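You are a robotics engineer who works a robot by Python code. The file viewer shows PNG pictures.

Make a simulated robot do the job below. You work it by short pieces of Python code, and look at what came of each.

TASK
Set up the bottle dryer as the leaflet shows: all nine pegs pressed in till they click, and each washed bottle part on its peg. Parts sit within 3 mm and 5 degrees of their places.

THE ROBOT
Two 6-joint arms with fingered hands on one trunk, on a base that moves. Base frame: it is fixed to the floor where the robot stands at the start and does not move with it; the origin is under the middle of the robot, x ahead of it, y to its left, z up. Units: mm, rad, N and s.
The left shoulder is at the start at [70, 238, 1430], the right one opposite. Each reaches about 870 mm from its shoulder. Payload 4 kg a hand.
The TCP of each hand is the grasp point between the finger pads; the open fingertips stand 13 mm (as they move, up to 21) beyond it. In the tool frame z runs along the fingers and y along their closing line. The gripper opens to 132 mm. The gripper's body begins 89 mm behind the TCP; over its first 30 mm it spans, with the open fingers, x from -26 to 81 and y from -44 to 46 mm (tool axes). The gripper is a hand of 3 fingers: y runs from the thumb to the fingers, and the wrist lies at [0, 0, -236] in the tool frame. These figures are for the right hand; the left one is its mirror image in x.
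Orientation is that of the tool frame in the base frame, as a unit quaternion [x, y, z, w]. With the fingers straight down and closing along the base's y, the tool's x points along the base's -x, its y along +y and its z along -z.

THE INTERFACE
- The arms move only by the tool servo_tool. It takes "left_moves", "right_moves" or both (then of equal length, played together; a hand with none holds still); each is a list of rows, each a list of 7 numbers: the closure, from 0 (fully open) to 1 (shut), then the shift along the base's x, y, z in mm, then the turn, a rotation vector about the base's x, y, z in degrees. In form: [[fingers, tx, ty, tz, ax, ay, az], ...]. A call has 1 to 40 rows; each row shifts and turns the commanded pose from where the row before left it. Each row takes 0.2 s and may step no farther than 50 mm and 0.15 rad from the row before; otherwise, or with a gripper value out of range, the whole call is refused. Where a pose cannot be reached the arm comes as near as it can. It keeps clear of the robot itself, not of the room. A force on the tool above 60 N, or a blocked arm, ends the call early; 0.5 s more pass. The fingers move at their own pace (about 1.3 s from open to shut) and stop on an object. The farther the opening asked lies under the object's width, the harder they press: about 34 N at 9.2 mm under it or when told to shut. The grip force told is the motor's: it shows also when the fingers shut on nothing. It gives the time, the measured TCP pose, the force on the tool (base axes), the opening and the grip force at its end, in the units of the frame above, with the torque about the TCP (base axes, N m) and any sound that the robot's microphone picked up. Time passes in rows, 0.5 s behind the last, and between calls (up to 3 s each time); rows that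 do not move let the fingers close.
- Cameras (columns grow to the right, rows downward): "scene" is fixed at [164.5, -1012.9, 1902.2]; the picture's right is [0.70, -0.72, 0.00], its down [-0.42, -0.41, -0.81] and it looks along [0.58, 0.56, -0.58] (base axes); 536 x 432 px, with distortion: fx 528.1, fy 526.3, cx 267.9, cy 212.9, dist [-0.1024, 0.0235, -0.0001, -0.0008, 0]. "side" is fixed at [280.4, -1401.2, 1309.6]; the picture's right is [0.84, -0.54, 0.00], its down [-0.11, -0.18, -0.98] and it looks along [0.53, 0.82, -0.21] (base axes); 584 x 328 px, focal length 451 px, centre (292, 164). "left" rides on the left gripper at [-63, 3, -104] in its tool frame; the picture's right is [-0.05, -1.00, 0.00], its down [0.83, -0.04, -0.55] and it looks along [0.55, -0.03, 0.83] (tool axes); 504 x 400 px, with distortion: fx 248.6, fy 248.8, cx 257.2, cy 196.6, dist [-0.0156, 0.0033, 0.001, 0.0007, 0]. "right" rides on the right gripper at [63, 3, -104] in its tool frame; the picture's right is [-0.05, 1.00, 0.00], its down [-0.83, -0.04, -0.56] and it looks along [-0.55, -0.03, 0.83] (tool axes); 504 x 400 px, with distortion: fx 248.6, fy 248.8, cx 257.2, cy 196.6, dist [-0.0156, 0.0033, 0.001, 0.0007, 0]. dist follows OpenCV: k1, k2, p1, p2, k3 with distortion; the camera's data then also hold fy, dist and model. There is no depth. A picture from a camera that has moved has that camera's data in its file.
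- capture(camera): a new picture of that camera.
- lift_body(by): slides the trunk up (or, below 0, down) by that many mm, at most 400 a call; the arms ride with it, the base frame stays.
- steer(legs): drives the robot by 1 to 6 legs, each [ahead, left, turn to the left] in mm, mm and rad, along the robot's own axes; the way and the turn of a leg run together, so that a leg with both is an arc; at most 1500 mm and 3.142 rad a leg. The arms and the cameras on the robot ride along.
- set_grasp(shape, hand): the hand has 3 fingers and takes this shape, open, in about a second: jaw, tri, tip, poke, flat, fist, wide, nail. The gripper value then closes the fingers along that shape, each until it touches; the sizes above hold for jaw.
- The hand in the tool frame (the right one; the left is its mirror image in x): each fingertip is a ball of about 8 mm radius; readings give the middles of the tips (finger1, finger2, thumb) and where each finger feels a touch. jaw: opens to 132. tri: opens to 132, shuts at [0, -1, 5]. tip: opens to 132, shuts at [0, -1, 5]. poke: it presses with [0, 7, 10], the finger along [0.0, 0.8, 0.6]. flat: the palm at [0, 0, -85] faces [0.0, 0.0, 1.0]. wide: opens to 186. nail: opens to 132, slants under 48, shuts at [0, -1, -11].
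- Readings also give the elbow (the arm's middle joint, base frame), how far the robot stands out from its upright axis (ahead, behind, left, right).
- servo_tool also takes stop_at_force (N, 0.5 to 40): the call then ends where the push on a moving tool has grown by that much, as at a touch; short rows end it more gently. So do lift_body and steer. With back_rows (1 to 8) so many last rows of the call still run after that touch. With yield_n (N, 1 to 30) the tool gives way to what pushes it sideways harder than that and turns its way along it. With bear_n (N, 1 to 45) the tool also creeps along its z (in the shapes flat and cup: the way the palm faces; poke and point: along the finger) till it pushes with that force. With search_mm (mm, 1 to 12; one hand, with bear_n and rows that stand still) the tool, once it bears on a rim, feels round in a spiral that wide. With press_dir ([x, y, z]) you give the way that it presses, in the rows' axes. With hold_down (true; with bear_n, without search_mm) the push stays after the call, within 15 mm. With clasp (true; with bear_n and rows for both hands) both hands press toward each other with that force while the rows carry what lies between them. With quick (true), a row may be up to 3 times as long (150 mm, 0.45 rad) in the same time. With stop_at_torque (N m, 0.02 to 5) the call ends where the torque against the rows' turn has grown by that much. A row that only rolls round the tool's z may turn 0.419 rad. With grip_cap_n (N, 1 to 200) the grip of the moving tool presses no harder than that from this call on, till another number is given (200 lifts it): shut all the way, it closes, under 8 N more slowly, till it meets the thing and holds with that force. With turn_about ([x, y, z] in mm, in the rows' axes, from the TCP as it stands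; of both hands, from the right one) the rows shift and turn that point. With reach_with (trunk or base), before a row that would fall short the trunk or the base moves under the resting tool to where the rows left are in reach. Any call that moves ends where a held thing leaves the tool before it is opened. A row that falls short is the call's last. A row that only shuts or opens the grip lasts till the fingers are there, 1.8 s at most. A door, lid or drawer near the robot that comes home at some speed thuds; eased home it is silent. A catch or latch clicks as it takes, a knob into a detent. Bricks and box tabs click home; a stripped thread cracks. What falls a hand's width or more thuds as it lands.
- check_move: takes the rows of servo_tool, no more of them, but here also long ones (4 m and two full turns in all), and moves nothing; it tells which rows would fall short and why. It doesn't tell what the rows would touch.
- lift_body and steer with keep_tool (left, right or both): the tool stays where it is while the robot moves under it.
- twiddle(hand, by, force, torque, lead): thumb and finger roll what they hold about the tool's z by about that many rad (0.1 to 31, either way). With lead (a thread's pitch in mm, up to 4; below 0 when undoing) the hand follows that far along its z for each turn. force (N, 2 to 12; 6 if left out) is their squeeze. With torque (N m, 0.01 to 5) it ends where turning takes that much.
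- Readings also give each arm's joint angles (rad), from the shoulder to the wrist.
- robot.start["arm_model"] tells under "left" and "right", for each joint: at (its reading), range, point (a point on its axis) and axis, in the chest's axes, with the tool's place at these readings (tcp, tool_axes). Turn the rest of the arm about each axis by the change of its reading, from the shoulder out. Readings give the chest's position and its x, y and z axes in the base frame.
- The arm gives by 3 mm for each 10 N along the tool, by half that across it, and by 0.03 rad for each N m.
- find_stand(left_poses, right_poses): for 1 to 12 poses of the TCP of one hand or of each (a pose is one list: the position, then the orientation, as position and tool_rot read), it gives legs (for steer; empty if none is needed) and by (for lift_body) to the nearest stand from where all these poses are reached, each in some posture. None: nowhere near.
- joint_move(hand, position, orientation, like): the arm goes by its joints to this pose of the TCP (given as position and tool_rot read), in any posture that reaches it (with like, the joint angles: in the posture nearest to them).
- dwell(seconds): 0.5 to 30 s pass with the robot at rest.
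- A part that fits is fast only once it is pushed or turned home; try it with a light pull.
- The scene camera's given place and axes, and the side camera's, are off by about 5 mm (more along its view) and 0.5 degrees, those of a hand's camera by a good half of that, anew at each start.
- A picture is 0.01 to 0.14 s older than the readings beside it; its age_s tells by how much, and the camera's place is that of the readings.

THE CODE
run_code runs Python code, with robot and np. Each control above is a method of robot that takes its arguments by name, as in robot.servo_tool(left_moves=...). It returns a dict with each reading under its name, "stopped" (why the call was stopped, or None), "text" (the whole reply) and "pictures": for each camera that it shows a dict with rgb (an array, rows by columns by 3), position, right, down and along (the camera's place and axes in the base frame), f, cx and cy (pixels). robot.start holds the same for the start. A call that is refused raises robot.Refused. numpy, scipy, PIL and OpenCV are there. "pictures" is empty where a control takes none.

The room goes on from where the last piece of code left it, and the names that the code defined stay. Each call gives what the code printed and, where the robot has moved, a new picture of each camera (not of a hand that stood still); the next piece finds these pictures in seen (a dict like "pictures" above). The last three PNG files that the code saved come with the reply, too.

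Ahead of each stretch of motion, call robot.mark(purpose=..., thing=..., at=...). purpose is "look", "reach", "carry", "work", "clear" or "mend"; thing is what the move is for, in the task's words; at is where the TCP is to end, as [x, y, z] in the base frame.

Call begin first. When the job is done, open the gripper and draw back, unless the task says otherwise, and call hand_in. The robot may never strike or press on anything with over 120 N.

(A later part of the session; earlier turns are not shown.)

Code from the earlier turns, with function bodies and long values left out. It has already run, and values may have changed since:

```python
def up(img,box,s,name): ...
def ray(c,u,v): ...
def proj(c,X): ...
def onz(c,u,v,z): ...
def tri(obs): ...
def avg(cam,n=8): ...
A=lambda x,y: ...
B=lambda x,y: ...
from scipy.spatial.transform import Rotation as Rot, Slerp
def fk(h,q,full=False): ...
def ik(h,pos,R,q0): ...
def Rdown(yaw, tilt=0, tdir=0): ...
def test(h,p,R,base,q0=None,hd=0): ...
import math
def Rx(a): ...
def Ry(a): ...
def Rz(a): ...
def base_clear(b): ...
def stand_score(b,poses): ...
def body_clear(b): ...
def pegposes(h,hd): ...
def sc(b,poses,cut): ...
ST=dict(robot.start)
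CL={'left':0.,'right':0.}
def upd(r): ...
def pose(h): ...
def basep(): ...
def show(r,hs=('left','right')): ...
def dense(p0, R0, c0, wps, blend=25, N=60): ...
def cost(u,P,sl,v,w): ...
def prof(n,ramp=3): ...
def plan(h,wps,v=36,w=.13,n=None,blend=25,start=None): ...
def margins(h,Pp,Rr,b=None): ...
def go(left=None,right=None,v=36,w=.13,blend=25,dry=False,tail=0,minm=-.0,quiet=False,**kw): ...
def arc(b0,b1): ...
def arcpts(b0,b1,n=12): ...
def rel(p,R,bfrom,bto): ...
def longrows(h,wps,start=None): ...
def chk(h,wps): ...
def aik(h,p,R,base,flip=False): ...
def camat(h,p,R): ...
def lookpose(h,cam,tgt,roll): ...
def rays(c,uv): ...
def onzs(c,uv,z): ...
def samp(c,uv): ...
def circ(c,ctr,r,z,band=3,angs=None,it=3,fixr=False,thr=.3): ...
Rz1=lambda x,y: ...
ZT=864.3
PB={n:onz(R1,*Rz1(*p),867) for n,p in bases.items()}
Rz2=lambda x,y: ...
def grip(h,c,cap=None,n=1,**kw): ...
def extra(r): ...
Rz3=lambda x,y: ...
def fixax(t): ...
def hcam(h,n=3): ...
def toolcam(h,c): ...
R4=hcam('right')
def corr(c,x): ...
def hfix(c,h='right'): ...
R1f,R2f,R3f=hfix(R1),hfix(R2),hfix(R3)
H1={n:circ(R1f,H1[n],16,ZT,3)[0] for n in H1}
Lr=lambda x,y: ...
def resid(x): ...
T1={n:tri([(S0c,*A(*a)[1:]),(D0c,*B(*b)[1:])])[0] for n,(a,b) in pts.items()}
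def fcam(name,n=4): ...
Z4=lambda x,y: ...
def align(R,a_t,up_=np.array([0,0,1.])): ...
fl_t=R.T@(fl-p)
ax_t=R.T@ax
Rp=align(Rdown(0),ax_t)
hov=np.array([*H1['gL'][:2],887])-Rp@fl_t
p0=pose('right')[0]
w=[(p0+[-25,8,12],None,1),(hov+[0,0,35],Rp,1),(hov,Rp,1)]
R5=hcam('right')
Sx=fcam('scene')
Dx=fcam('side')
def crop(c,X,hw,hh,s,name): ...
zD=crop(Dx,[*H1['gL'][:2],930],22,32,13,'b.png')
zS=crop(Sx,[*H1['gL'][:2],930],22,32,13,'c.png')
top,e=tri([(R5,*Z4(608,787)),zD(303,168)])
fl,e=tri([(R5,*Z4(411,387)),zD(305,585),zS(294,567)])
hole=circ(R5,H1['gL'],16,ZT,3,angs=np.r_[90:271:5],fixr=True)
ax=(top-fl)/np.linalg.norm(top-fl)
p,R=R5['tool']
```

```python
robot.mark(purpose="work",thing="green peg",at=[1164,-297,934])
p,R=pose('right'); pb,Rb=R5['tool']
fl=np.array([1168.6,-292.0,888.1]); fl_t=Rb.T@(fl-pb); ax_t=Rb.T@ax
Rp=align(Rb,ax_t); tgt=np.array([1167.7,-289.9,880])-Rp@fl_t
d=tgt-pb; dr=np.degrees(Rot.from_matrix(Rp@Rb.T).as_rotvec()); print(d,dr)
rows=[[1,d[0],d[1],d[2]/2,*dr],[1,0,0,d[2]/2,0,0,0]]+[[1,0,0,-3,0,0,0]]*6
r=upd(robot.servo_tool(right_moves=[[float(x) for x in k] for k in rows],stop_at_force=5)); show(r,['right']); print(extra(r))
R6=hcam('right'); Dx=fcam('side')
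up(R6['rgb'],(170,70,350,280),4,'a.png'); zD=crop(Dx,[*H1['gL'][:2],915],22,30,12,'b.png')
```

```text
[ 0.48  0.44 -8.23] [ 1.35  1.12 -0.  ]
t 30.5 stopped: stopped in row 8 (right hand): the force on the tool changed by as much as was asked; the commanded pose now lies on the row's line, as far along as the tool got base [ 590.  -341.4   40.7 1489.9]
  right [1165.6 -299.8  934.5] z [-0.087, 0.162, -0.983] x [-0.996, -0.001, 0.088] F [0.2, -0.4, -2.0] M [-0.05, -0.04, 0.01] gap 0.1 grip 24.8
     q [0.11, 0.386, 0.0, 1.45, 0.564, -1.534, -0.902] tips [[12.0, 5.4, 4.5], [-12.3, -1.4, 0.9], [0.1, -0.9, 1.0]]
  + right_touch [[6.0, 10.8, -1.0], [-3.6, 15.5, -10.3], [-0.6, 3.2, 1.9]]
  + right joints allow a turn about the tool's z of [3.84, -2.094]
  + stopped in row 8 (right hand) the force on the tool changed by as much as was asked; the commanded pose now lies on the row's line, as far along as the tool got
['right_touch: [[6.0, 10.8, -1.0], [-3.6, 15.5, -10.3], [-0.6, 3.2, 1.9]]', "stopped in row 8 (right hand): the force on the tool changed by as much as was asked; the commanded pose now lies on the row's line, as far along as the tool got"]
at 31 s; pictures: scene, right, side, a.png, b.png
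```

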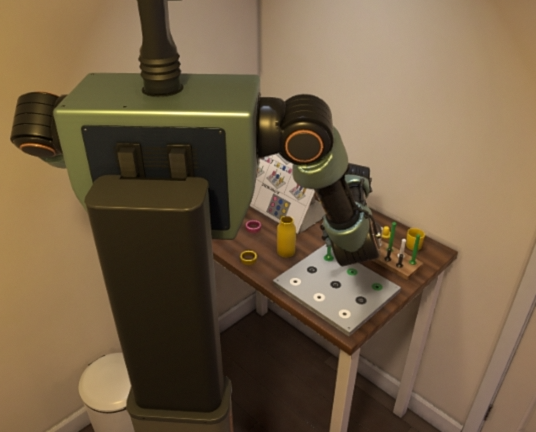

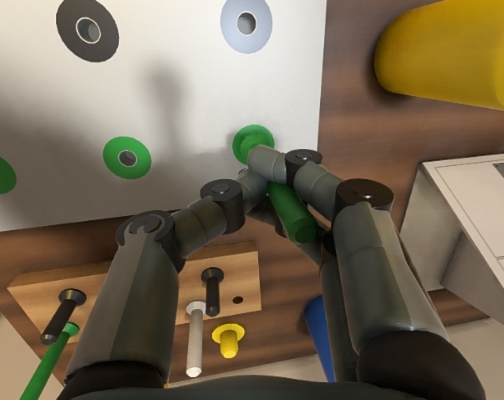

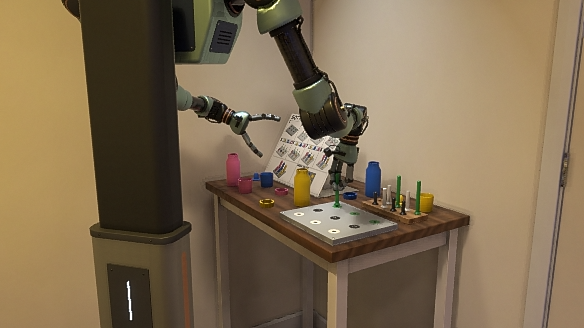

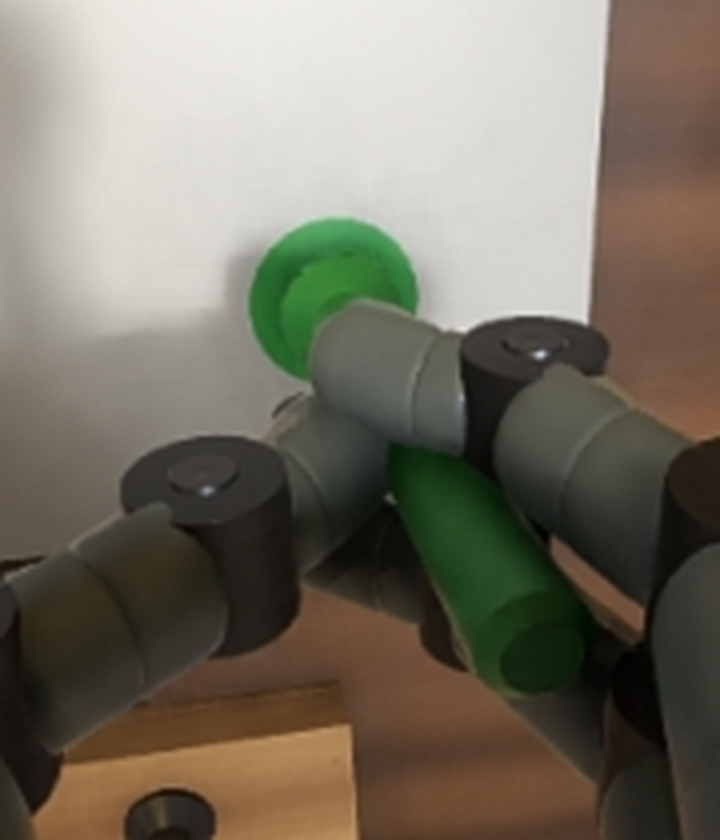

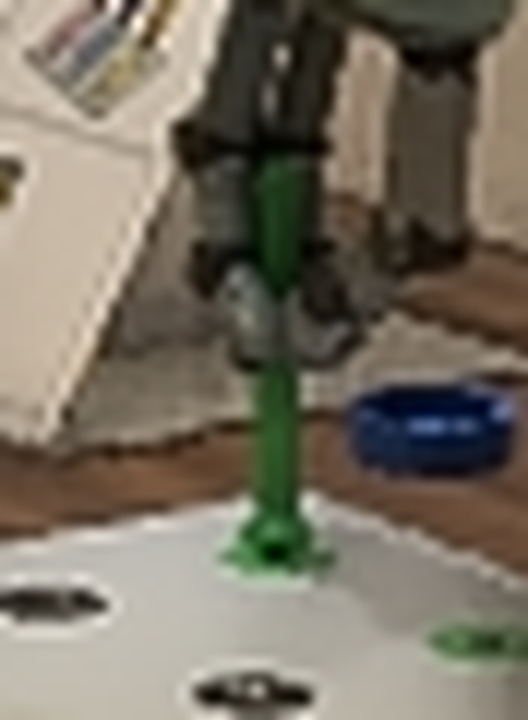

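```python
print(circ(R6,H1['gL'],16,ZT,3,angs=np.r_[100:281:5],fixr=True))
r=upd(robot.servo_tool(right_moves=[[1,0,0,-1.5,0,0,0]]*8,stop_at_force=30)); show(r,['right']); print(extra(r))
R6=hcam('right'); Dx=fcam('side')
up(R6['rgb'],(170,70,350,280),4,'a.png'); zD=crop(Dx,[*H1['gL'][:2],915],22,30,12,'b.png')
```

```text
(array([1167.51, -290.47,  864.3 ]), 16, 0.06639458491251382)
t 32.6 stopped: None base [ 589.9 -341.4   40.7 1490. ]
  right [1164.5 -297.9  930.2] z [-0.082, 0.163, -0.983] x [-0.997, -0.007, 0.082] F [0.4, -1.6, 8.4] M [-0.03, -0.02, 0.0] gap 0.1 grip 24.9
     q [0.117, 0.379, 0.0, 1.421, 0.559, -1.511, -0.918] tips [[12.0, 5.4, 4.5], [-12.3, -1.4, 0.9], [0.1, -0.9, 1.0]]
  + right_touch [[6.0, 10.8, -2.1], [-5.5, 15.3, -9.9], [-0.5, 2.8, 2.0]]
  + right joints allow a turn about the tool's z of [3.84, -2.094]
['right_touch: [[6.0, 10.8, -2.1], [-5.5, 15.3, -9.9], [-0.5, 2.8, 2.0]]']
at 33 s; pictures: scene, right, side, a.png, b.png
```

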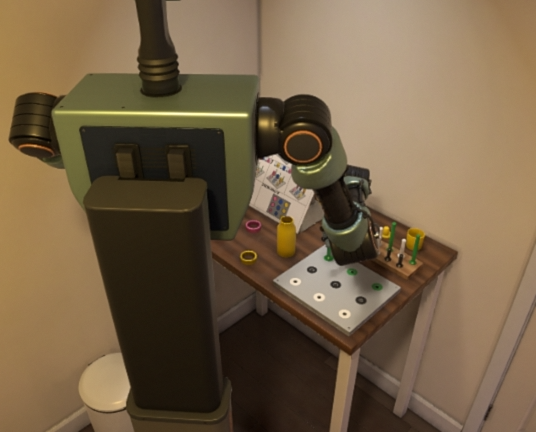

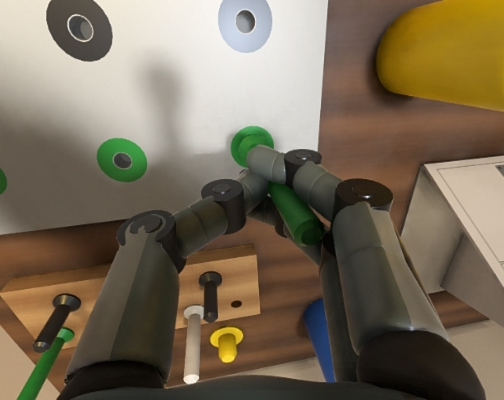

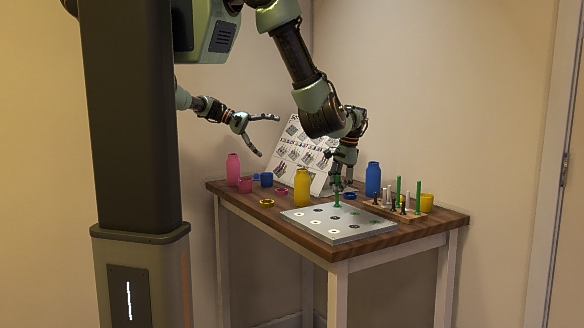

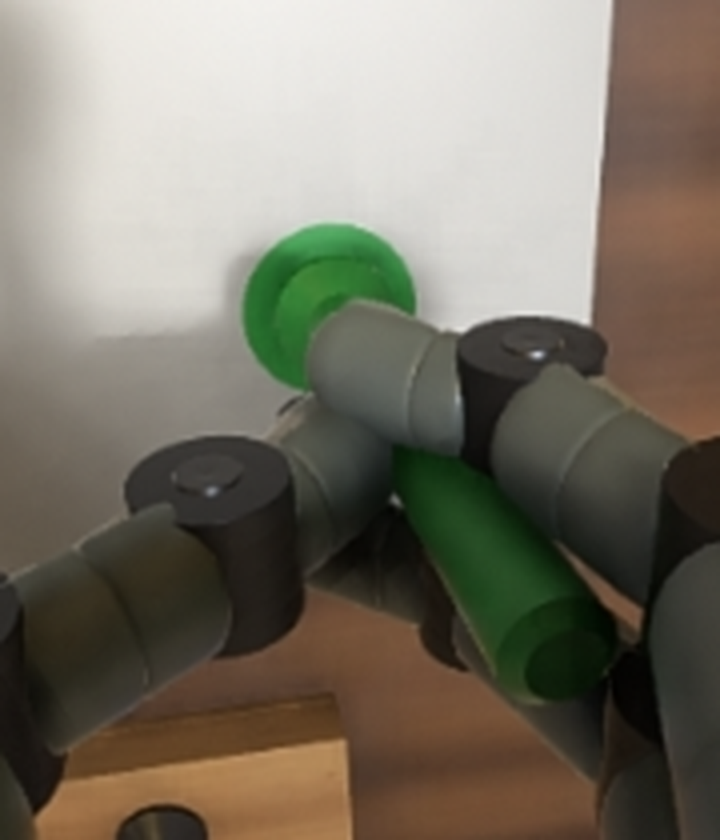

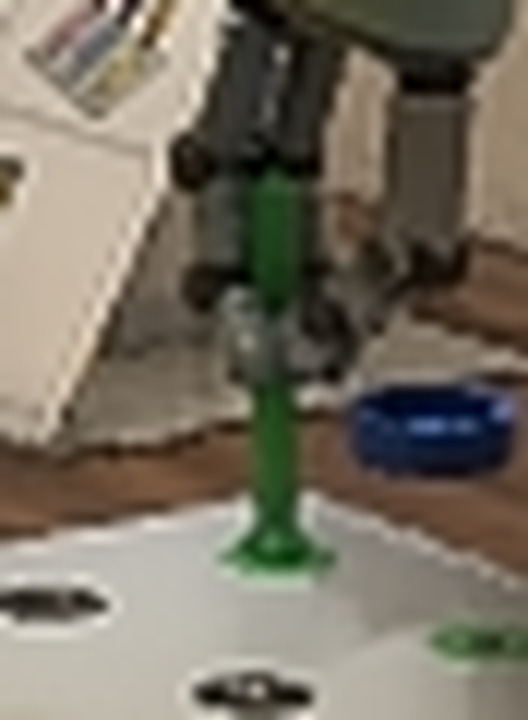

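```python
r=upd(robot.servo_tool(right_moves=[[1,0,0,-1.5,0,0,0]]*6+[[1,0,0,0,0,0,0]]*2,stop_at_force=30)); show(r,['right']); print(extra(r))
R6=hcam('right'); Dx=fcam('side')
up(R6['rgb'],(170,70,350,280),4,'a.png'); zD=crop(Dx,[*H1['gL'][:2],915],22,30,12,'b.png')
```

```text
t 34.3 stopped: None base [ 589.9 -341.5   40.7 1490. ]
  right [1164.8 -298.   925.7] z [-0.078, 0.171, -0.982] x [-0.997, -0.007, 0.078] F [-0.3, -3.5, 18.8] M [0.06, 0.03, 0.05] gap 0.1 grip 25.3
     q [0.12, 0.375, 0.0, 1.401, 0.559, -1.492, -0.93] tips [[12.4, 3.4, 4.2], [-12.3, -1.4, 0.9], [-0.1, 0.1, -0.5]]
  + left_mean force [0.1, 0.59, 0.09]
  + right_mean force [-0.08, -4.0, 19.43]
  + right_touch [[6.5, 11.7, -2.6], [-4.7, 16.9, -9.8], [0.3, 4.1, 1.1]]
  + right joints allow a turn about the tool's z of [3.84, -1.92]
  + heard snap
['left_mean force: [0.1, 0.59, 0.09]', 'right_mean force: [-0.08, -4.0, 19.43]', 'right_touch: [[6.5, 11.7, -2.6], [-4.7, 16.9, -9.8], [0.3, 4.1, 1.1]]', 'heard: snap']
at 34 s; pictures: scene, right, side, a.png, b.png
```

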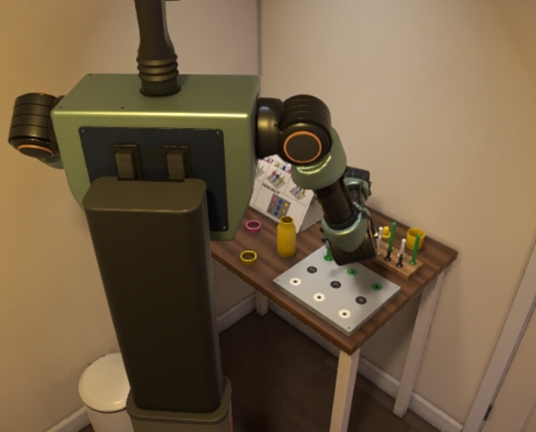

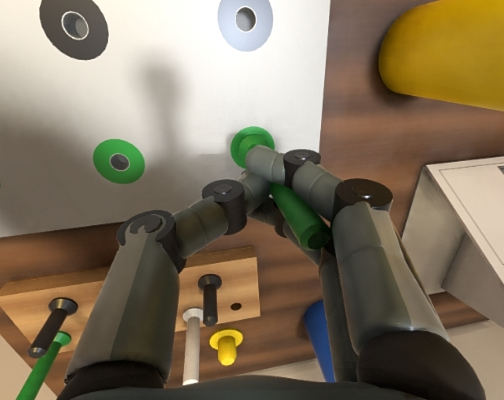

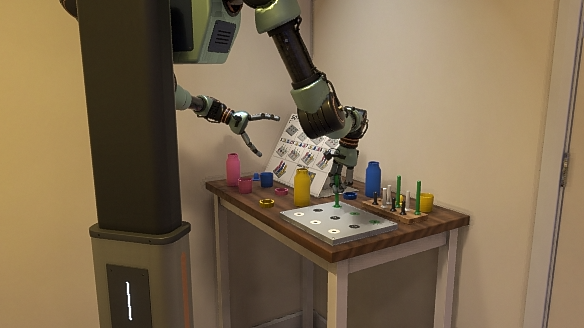

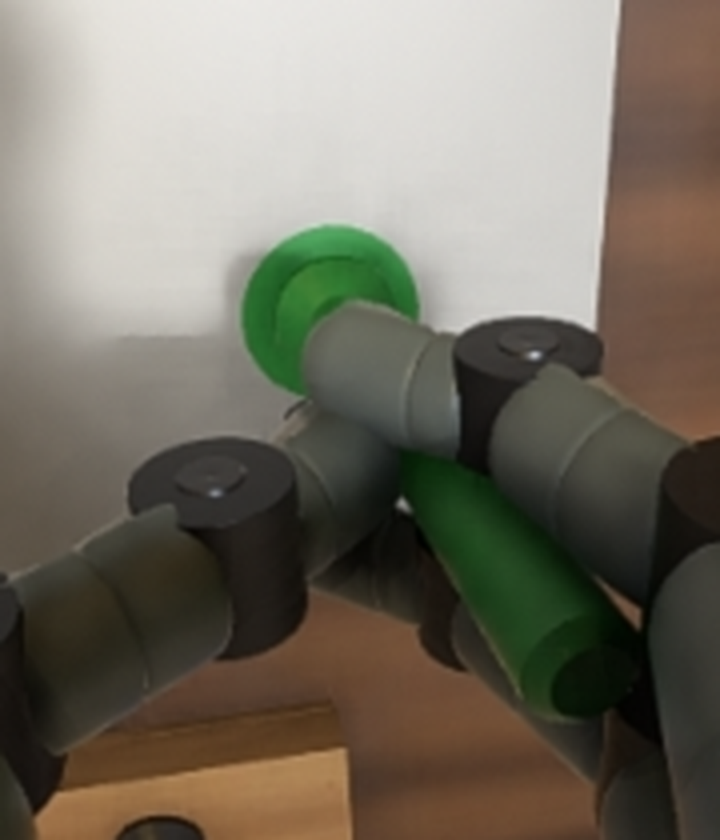

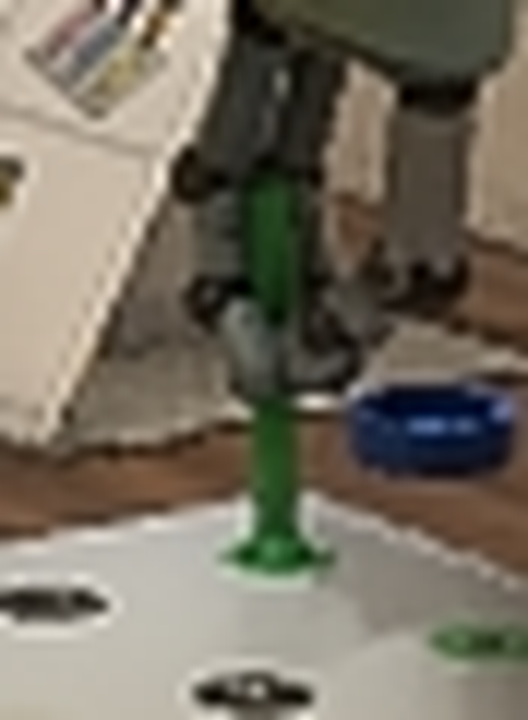

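```python
r=upd(robot.servo_tool(right_moves=[[1,0,0,3,0,0,0]]*3+[[1,0,0,0,0,0,0]]*2)); show(r,['right'])
R6=hcam('right')
print(circ(R6,H1['gL'],16,ZT,3,angs=np.r_[100:281:5],fixr=True))
PG={}
for n in ['k1','w2','k2','w1','g2','g3','w3','k3']:
    L=[]
    for c in (R2f,R3f,R4):
        X=np.array([*PB[n][:2]+[4.5,0],865]); uv=proj(c,X)[0]
        if uv[0]<25: continue
        a=circ(c,X,11,865,3,fixr=True); L.append(a[0]); 
    PG[n]=np.mean(L,0) if L else None; print(n,np.round(L,1).tolist(),T1[n])
```

```text
t 35.4 stopped: None base [ 590.  -341.4   40.7 1489.7]
  right [1165.1 -299.3  927.3] z [-0.085, 0.163, -0.983] x [-0.996, -0.005, 0.086] F [0.3, -1.0, 3.0] M [-0.04, 0.01, -0.02] gap 0.1 grip 24.7
     q [0.115, 0.379, 0.0, 1.417, 0.557, -1.51, -0.92] tips [[12.4, 3.4, 4.2], [-11.8, -2.1, 1.1], [-0.1, 0.1, -0.5]]
  + left_mean force [-0.01, 0.17, 0.49]
  + right_mean force [0.1, -2.15, 2.95]
  + right_touch [[6.2, 9.4, -1.9], [-4.9, 15.0, -10.0], [-1.0, 2.7, 0.5]]
  + right joints allow a turn about the tool's z of [3.84, -2.094]
(array([1167.36, -290.11,  864.3 ]), 16, 0.0924717474603245)
k1 [[1289.4, -341.3, 865.0], [1290.3, -340.4, 865.0], [1290.7, -341.0, 865.0]] [1289.57 -341.13  904.56]
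w2 [[1288.7, -383.7, 865.0], [1289.7, -383.1, 865.0], [1290.0, -383.5, 865.0]] [1289.91 -382.27  925.87]
k2 [[1287.8, -425.6, 865.0], [1288.9, -424.8, 865.0], [1289.2, -425.5, 865.0]] [1285.87 -427.25  905.3 ]
w1 [[1329.2, -363.1, 865.0], [1330.5, -362.4, 865.0], [1330.6, -362.9, 865.0]] [1330.68 -360.86  925.35]
g2 [[1328.2, -404.8, 865.0], [1329.4, -404.1, 865.0], [1329.7, -404.6, 865.0]] [1330.12 -403.66  965.1 ]
g3 [[1326.8, -489.2, 865.0], [1328.4, -488.9, 865.0], [1328.6, -489.2, 865.0]] [1329.42 -487.65  965.25]
w3 [[1328.0, -448.0, 865.0], [1329.4, -447.7, 865.0], [1329.5, -448.0, 865.0]] [1329.86 -445.6   924.32]
k3 [[1287.1, -467.7, 865.0], [1288.3, -467.3, 865.0], [1288.6, -467.7, 865.0]] [1285.69 -468.59  906.12]
at 35 s; pictures: scene, side
```

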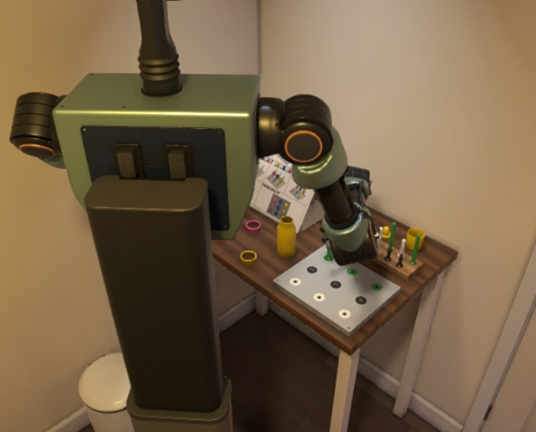

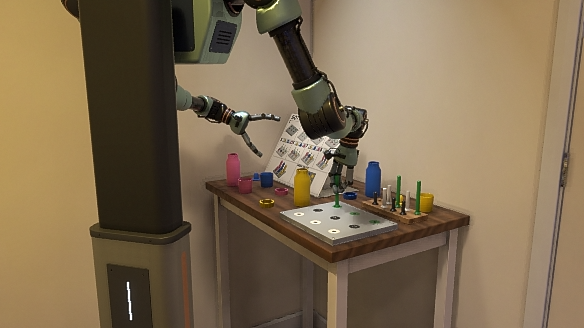

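```python
z0=pose('right')[0][2]
r=upd(robot.servo_tool(right_moves=[[1,0,0,2,0,0,0]]*2+[[1,0,0,0,0,0,0]]*2)); print(r['right_mean force'],pose('right')[0][2]-z0,r.get('heard'))
if r['right_mean force'][2]<-2:
    robot.mark(purpose="clear",thing="green peg",at=[1166,-299,995])
    r=grip('right',.75); show(r,['right'])
    if ST['right_finger_gap']>25:
        p0,R0_=pose('right'); r=go(right=[(p0+[0,0,40],None,.75)],quiet=True)
        robot.mark(purpose="reach",thing="green peg",at=[1335,-404,934])
        p0,R0_=pose('right')
        r=go(right=[(p0+[0,0,45],None,.75),((1335,-404,1003),Rdown(0),.8)],blend=20)
        R7=hcam('right'); up(R7['rgb'],(130,20,390,260),4,'a.png')
        Dx=fcam('side'); zD=crop(Dx,[*H1['gL'][:2],915],22,30,10,'b.png')
```

```text
[0.38, -0.9, -3.42] 0.40000000000009095 None
t 38.2 stopped: None base [ 589.9 -341.4   40.7 1489.3]
  right [1163.4 -302.   928.5] z [-0.085, 0.161, -0.983] x [-0.996, -0.005, 0.086] F [-0.2, 0.1, 0.1] M [0.01, 0.01, 0.01] gap 32.3 grip 0.2
     q [0.105, 0.384, 0.0, 1.429, 0.565, -1.511, -0.915] tips [[11.6, 24.9, 5.9], [-11.8, 24.6, 5.9], [0.6, -26.5, 3.4]]
  + left_mean force [0.1, -0.05, 0.06]
  + right_mean force [0.37, -2.15, -2.98]
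  + right joints allow a turn about the tool's z of [3.84, -2.094]
right rows 9 min margin 0.304 at 3 q end [ 0.53  0.59  0.    0.92  0.5  -1.54 -1.2 ] elbow [1037. -504. 1275.]
t 42.3 stopped: None base [ 589.9 -341.4   40.7 1489.2]
  right [1337.4 -403.9 1003.2] z [-0.006, 0.004, -1.0] x [-1.0, -0.004, 0.006] F [0.3, -0.4, 0.0] M [-0.02, 0.0, 0.01] gap 25.9 grip 0.2
     q [0.506, 0.599, 0.0, 0.96, 0.522, -1.553, -1.19] tips [[11.8, 22.0, 5.4], [-12.8, 21.1, 5.5], [0.3, -21.9, 4.1]]
  + right joints allow a turn about the tool's z of [4.189, -1.745]
at 42 s; pictures: scene, right, side, a.png, b.png
```

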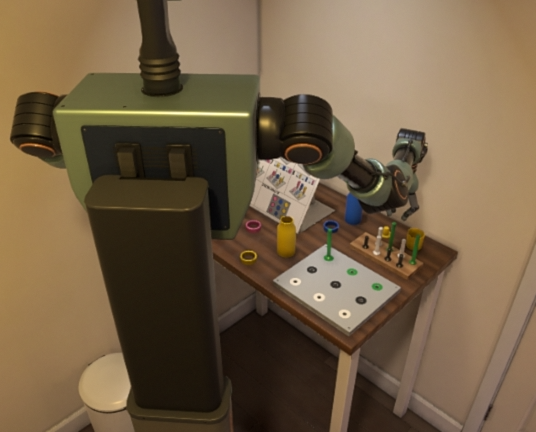

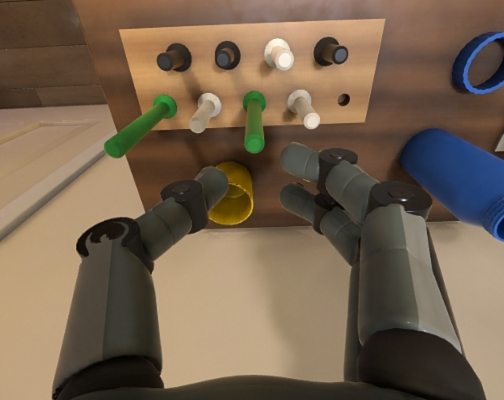

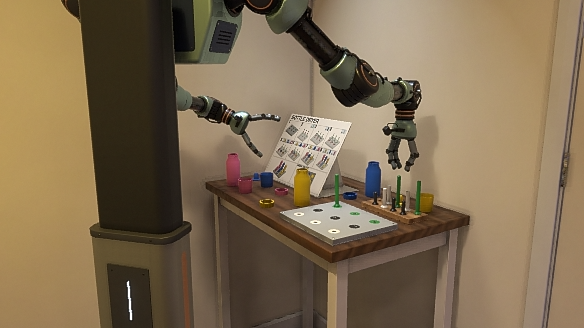

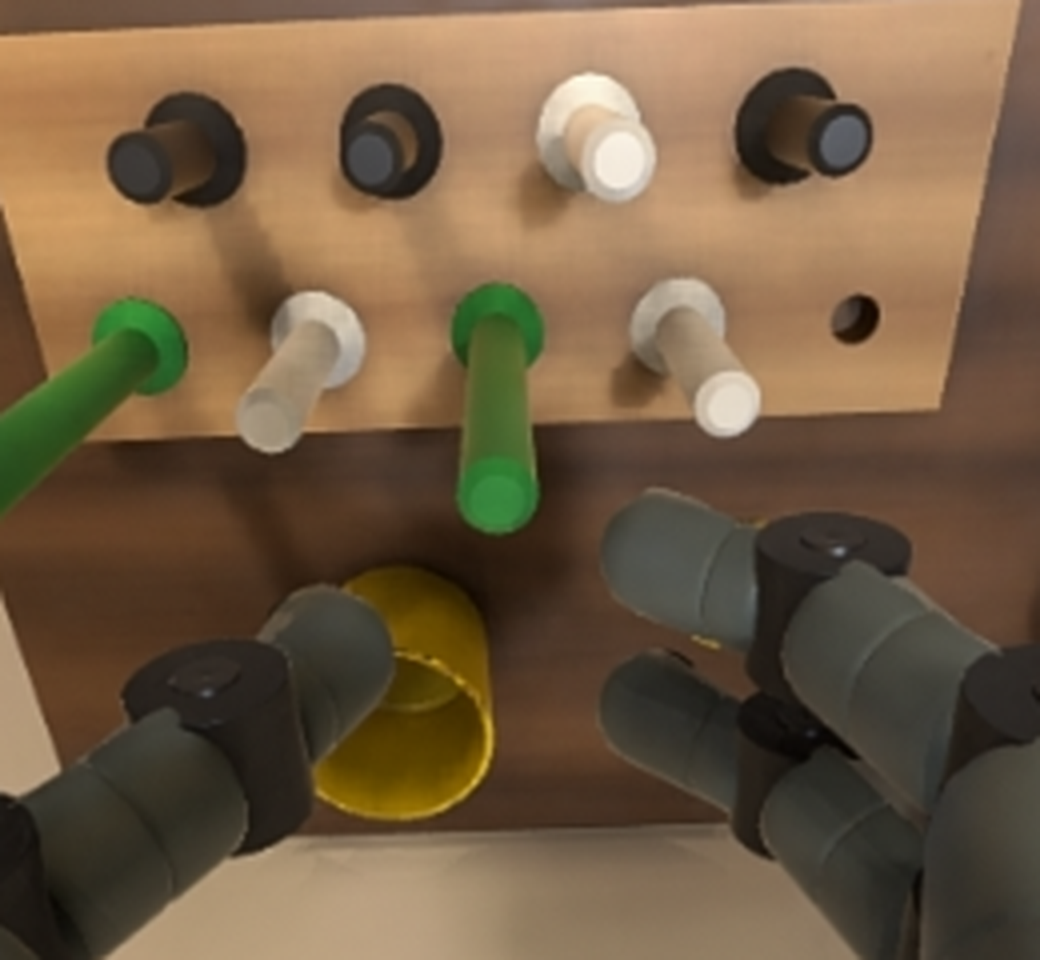

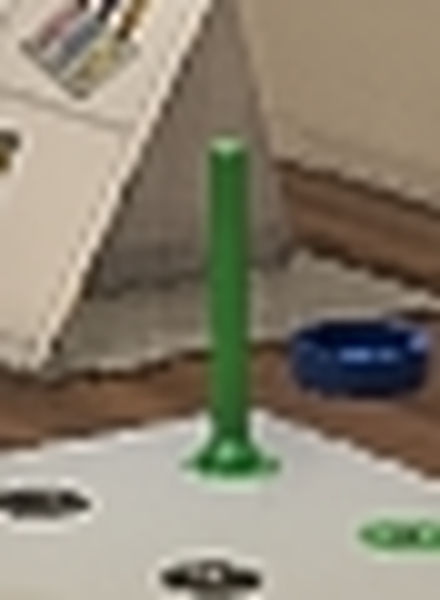

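```python
ZH=865
for n in PG:
    a=circ(R7,PG[n],11,ZH,2.5,fixr=True); PG[n]=(3*PG[n]+a[0])/4; print(n,a[0],round(a[2],2),end='; ')
PINCH=np.array([5.8,-.5,4.])
def relmove(h,c,tgt,Rt=None):
    # target given in the frame of picture c -> target in the frame of the last TCP reading
    pb,Rb=c['tool']; p,R=pose(h)
    return p+(np.array(tgt)-pb),(R if Rt is None else Rt@Rb.T@R)
def peg_down(n,c,zg,Rt,cl=.8):
    X=circ(c,PG[n],11,ZH,2.5,fixr=True)[0]
    t=np.array([*X[:2],zg-4])-Rt@PINCH; t,Rr=relmove('right',c,t,Rt); p=pose('right')[0]
    r=go(right=[((*t[:2],p[2]-(p[2]-t[2])*.4),Rr,cl),(t,Rr,cl)],v=22,blend=8,quiet=True)
    c2=hcam('right'); X2,_,e=circ(c2,X,11,ZH,2.5,fixr=True); pb,Rb=c2['tool']
    off=Rb.T@(np.array([*X2[:2],pb[2]-4])-pb); print('flange',X2,round(e,2),'peg in tool',off,'tool z',np.round(Rb[:,2],3).tolist(),'TCP',pb)
    return c2,X2,off
c2,X2,off=peg_down('g2',R7,934,Rdown(0))
up(c2['rgb'],(150,60,370,280),4,'a.png')
```

```text
k1 [1289.89 -340.69  865.  ] 0.07; w2 [1289.31 -382.67  865.  ] 0.11; k2 [1288.79 -425.02  865.  ] 0.13; w1 [1329.88 -362.12  865.  ] 0.12; g2 [1329.   -404.42  865.  ] 0.12; g3 [1327.72 -488.65  865.  ] 0.15; w3 [1328.63 -446.84  865.  ] 0.09; k3 [1288.06 -467.11  865.  ] 0.1; flange [1328.34 -403.9   865.  ] 0.12 peg in tool [5.19 0.5  4.  ] tool z [-0.0, -0.001, -1.0] TCP [1333.53 -404.38  932.54]
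at 44 s; pictures: scene, right, side, a.png
```

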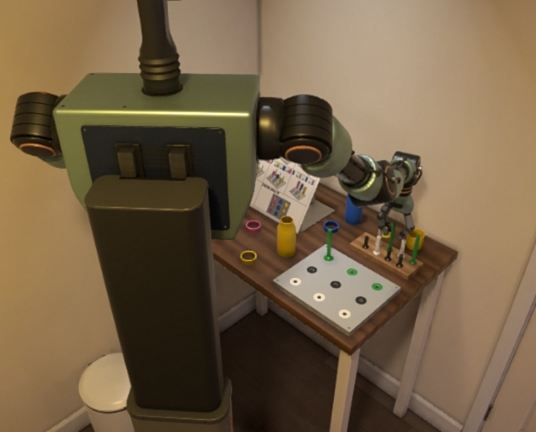

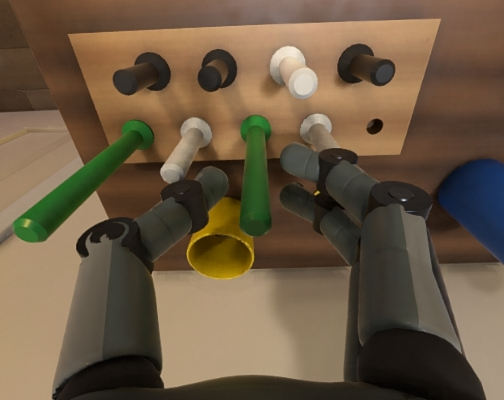

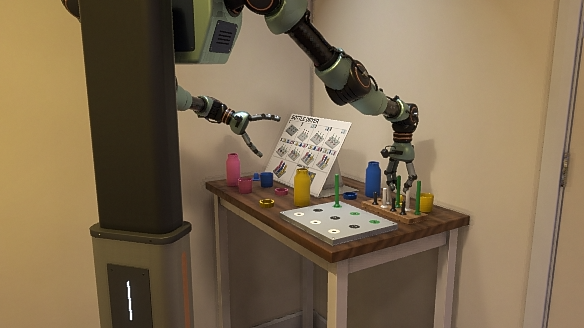

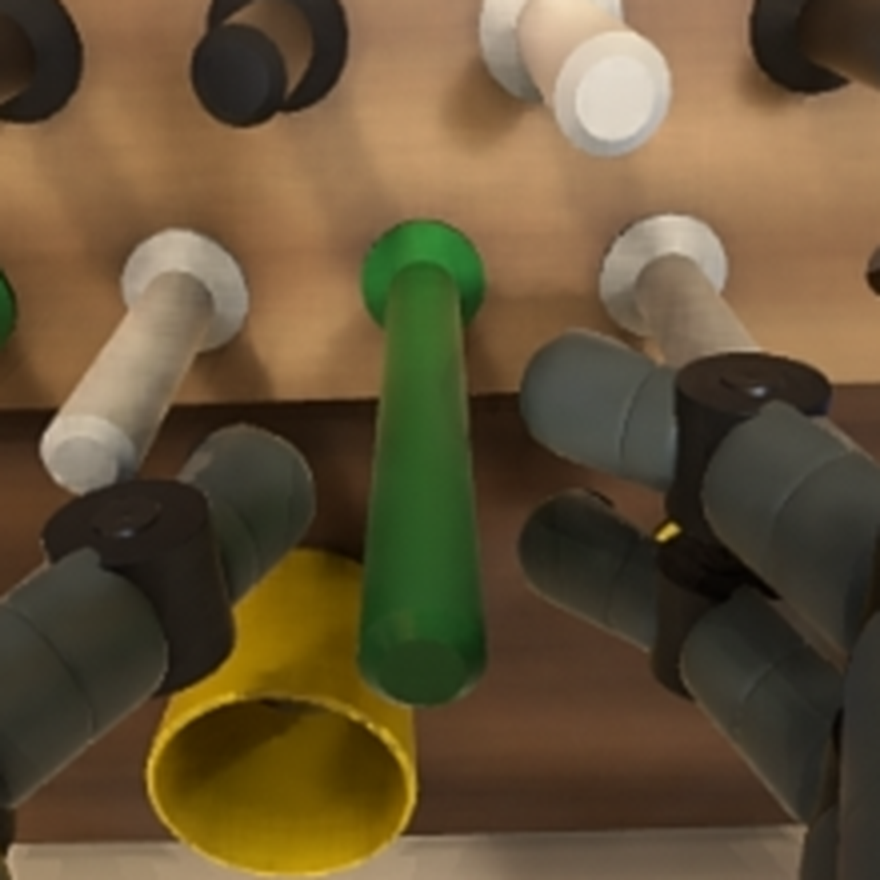

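```python
def peg_close(c2,off,cap=20):
    d=c2['tool'][1]@(off-PINCH); d[2]=0
    r=upd(robot.servo_tool(right_moves=[[.84,float(d[0]),float(d[1]),0,0,0,0],[1,0,0,0,0,0,0]],grip_cap_n=cap)); CL['right']=1
    print('gap',r['right_finger_gap'],'grip',r['right_finger_force'],'tips',r['right_fingertips'],'touch',r.get('right_touch'),'F',r['right_ft_force'],r.get('heard'),r['stopped'])
    return r
r=peg_close(c2,off)
c3=hcam('right'); up(c3['rgb'],(150,60,370,280),4,'a.png')
print(circ(c3,X2,11,ZH,2.5,fixr=True),c3['tool'][0])
```

```text
gap 2.6 grip 19.7 tips [[12.0, 11.8, 6.9], [-12.1, 3.5, 3.1], [0.5, -9.7, 3.2]] touch [[8.9, 7.4, 4.7], None, [3.2, -2.8, 3.9]] F [-1.1, 1.2, -0.6] None None
(array([1329.06, -404.22,  865.  ]), 11, 0.13210045993240804) [1333.37 -403.22  932.81]
at 46 s; pictures: scene, right, side, a.png
```

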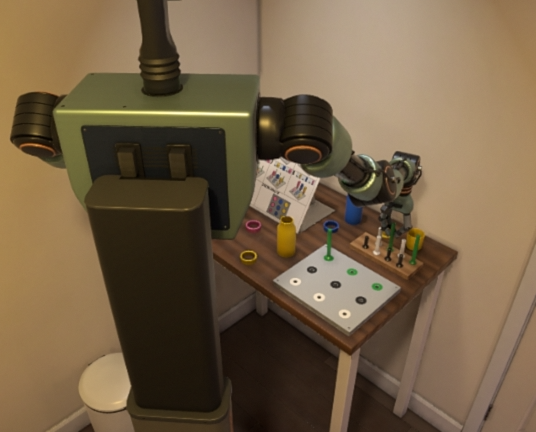

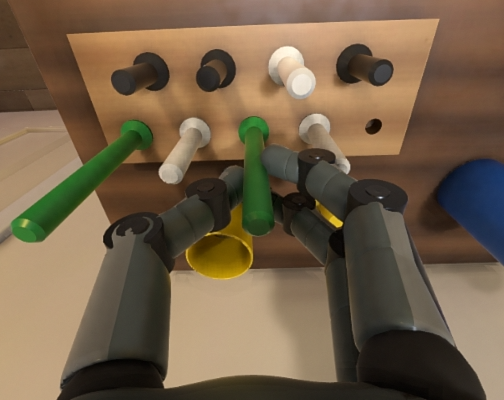

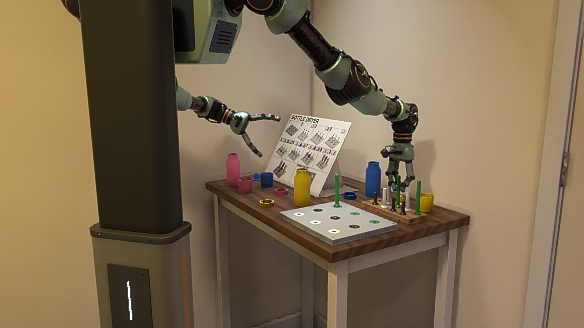

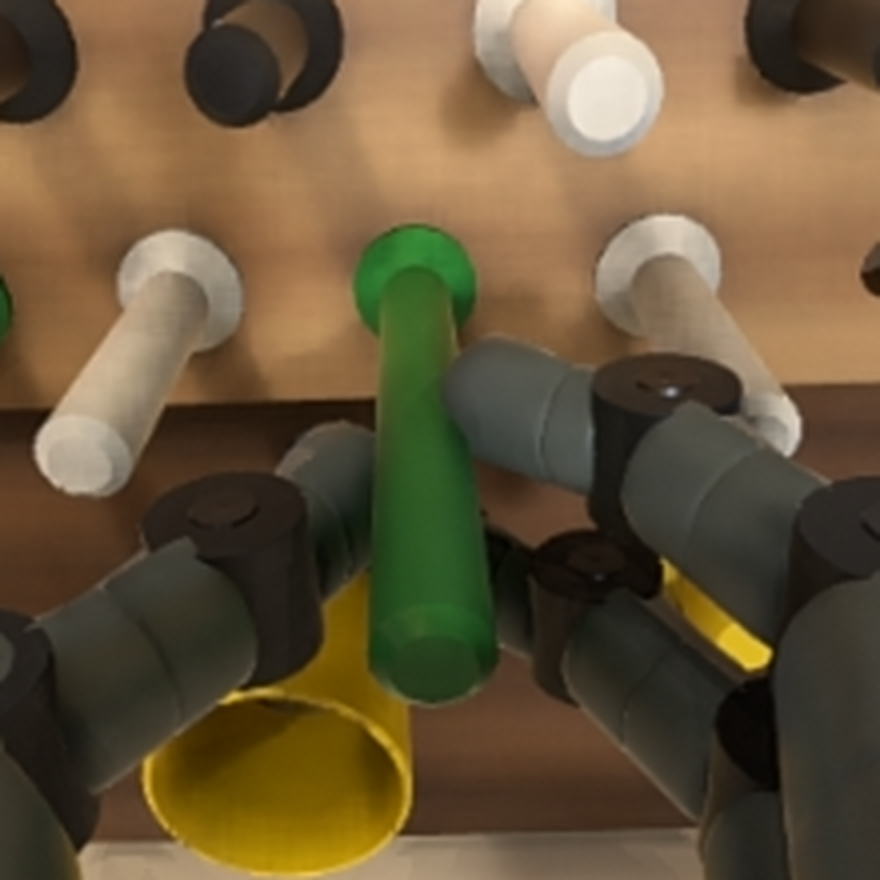

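```python
def peg_carry(c3,hole,zlift,hover=28,via=None,Rt=None):
    pb,Rb=c3['tool']; p,R=pose('right'); Rt=R if Rt is None else Rt
    dz=p[2]-ZH
    t=np.array([*H1[hole][:2],ZT+hover+dz-4])-Rt@np.array([6,1.5,4]); t[2]=ZT+hover+dz
    w=[((*p[:2],p[2]+22),R,1),((*p[:2],zlift),R,1)]+(via or [])+[((*t[:2],max(t[2]+25,zlift-15)),Rt,1),(t,Rt,1)]
    r=go(right=w,v=30,blend=22)
    return r
robot.mark(purpose="carry",thing="green peg",at=[1172,-382,935])
r=peg_carry(c3,'gM',1020)
c4=hcam('right'); Sx=fcam('scene'); Dx=fcam('side')
up(c4['rgb'],(170,70,350,280),5,'a.png'); zD=crop(Dx,[*H1['gM'][:2],930],22,32,13,'b.png')
```

```text
right rows 12 min margin 0.204 at 0 q end [-0.01  0.54  0.    1.61  0.54 -1.6  -0.84] elbow [ 927. -583. 1214.]
t 48.7 stopped: None base [ 589.9 -341.4   40.7 1489.2]
  right [1170.6 -380.7  961.5] z [-0.002, -0.004, -1.0] x [-1.0, 0.004, 0.002] F [-0.3, 0.4, -0.2] M [0.02, 0.0, 0.0] gap 1.9 grip 20.1
     q [-0.031, 0.545, 0.0, 1.646, 0.543, -1.604, -0.815] tips [[12.0, 11.8, 6.9], [-12.0, -0.1, 0.8], [0.0, -8.8, 3.0]]
  + right_touch [[7.9, 7.3, 4.4], None, [1.6, -2.4, 3.1]]
  + right joints allow a turn about the tool's z of [3.84, -2.094]
at 49 s; pictures: scene, right, side, a.png, b.png
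```

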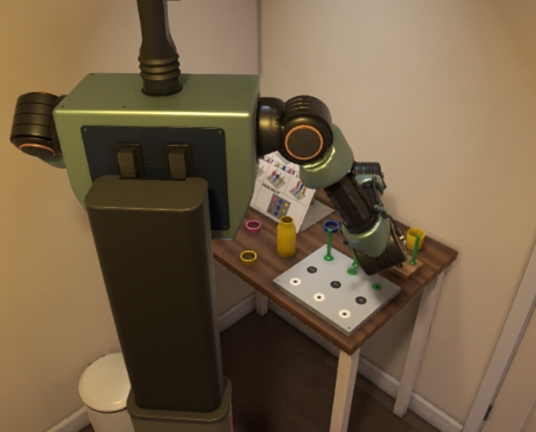

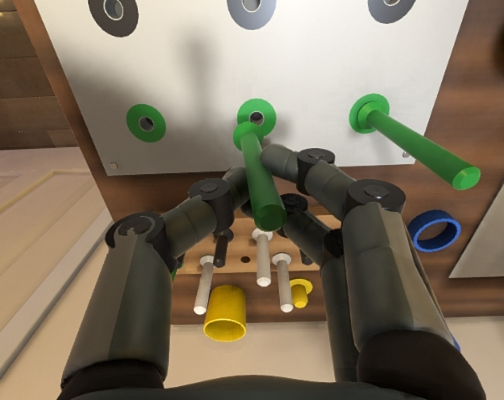

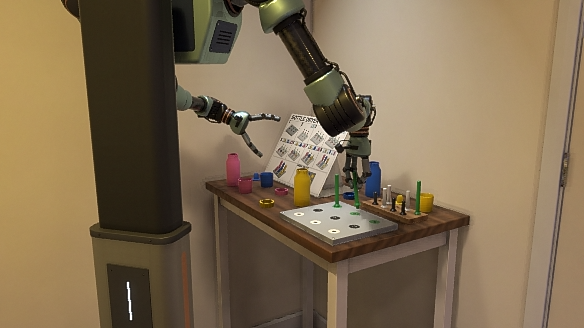

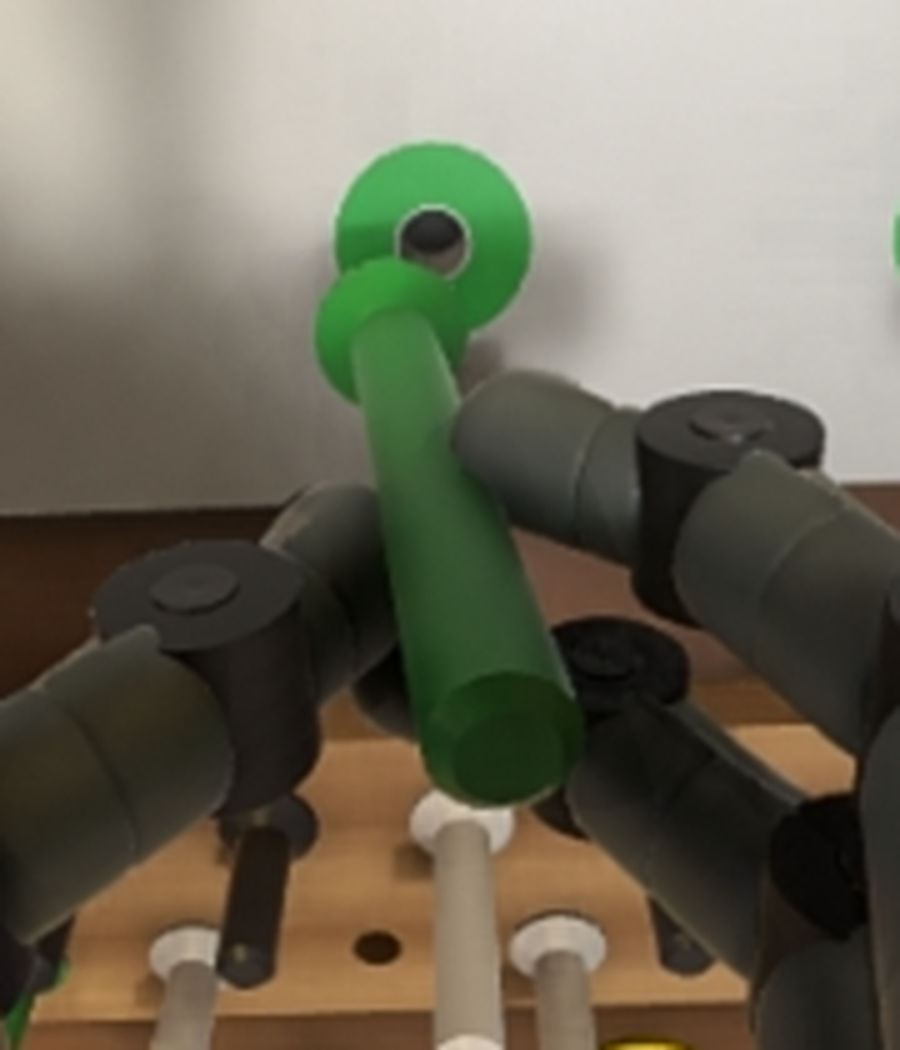

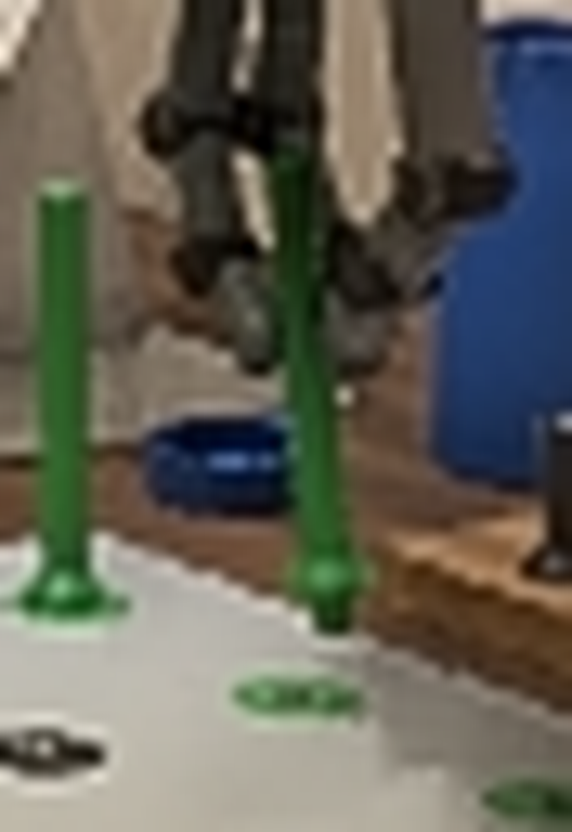

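```python
top,e=tri([(c4,*Z4(508,757)),zD(292,150)]); print(top,e)
fl,e=tri([(c4,*Z4(392,335)),zD(329,586)]); print(fl,e)
flc=circ(c4,onz(c4,*Z4(392,335),fl[2]),11,fl[2],1.5,angs=np.r_[80:300:5]); print(flc)
hole=circ(c4,H1['gM'],16,ZT,3,angs=np.r_[60:261:5],fixr=True); print(hole,H1['gM'])
ax=(top-fl)/np.linalg.norm(top-fl); print(ax,np.degrees(np.arccos(ax[2])),np.linalg.norm(top-fl))
pb,Rb=c4['tool']; print(pb,Rb.T@(top-pb),Rb.T@(fl-pb),Rb.T@ax,'at grip',Rb.T@(fl+ax*((pb[2]-4-fl[2])/ax[2])-pb))
print('gL peg top',tri([(c4,465.5,178),zD(64,188)]))
```

```text
[1166.52 -374.5   995.26] [1.2018390788559912, 1.201839078856125]
[1170.73 -386.82  891.33] [0.4361261670535282, 0.43612616705346396]
(array([1170.57, -386.58,  891.33]), np.float64(11.322883854613027), 0.13257116280181158)
(array([1165.71, -380.61,  864.3 ]), 16, 0.09323183947630653) [1165.72 -381.92  864.3 ]
[-0.04  0.12  0.99] 7.140559361361815 104.74303780130657
[1170.28 -381.26  961.94] [  3.86   6.63 -33.34] [-0.62 -5.34 70.62] [ 0.04  0.11 -0.99] at grip [2.25 2.33 4.  ]
gL peg top (array([1166.91, -287.86,  969.98]), [1.344251370945583, 1.3442513709457464])
at 49 s; pictures: none, as the robot has not moved
```

```python
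def F(r,h='right'): return np.array(r.get(h+'_mean force',r[h+'_ft_force']))
def peg_enter(c4,fl,ax,hole,zabove=16):
    pb,Rb=c4['tool']; fl_t=Rb.T@(fl-pb); ax_t=Rb.T@ax
    Rp=align(Rb,ax_t); tgt=np.array([*hole[:2],ZT+zabove])-Rp@fl_t
    d=tgt-pb; dr=np.degrees(Rot.from_matrix(Rp@Rb.T).as_rotvec()); print('corr',d,dr)
    n=2 if np.linalg.norm(dr)>2 else 1
    rows=[[1,d[0]/n,d[1]/n,d[2]/(n+1),*(dr/n)]]*n+[[1,0,0,d[2]/(n+1),0,0,0]]+[[1,0,0,-3,0,0,0]]*6
    r=upd(robot.servo_tool(right_moves=[[float(x) for x in k] for k in rows],stop_at_force=5))
    p,R=pose('right'); zf=(p+R@fl_t)[2]-ZT
    print('flange height',round(zf,1),'F',r['right_ft_force'],'touch',r.get('right_touch'),r.get('heard'),(r['stopped'] or '')[:40]); return zf,fl_t
robot.mark(purpose="work",thing="green peg",at=[1163,-383,932])
zf,fl_t=peg_enter(c4,np.array([1170.6,-386.7,891.3]),ax,hole[0])
c5=hcam('right'); Dx=fcam('side')
up(c5['rgb'],(170,70,350,280),4,'a.png'); zD=crop(Dx,[*H1['gM'][:2],915],22,30,12,'b.png')
```

```text
corr [ -2.04  -2.26 -10.89] [ 6.76  2.31 -0.  ]
flange height 1.9 F [0.3, 0.1, 0.0] touch [[8.4, 6.7, 4.9], None, [2.6, -3.4, 4.2]] None stopped in row 9 (right hand): the force
at 51 s; pictures: scene, right, side, a.png, b.png
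```

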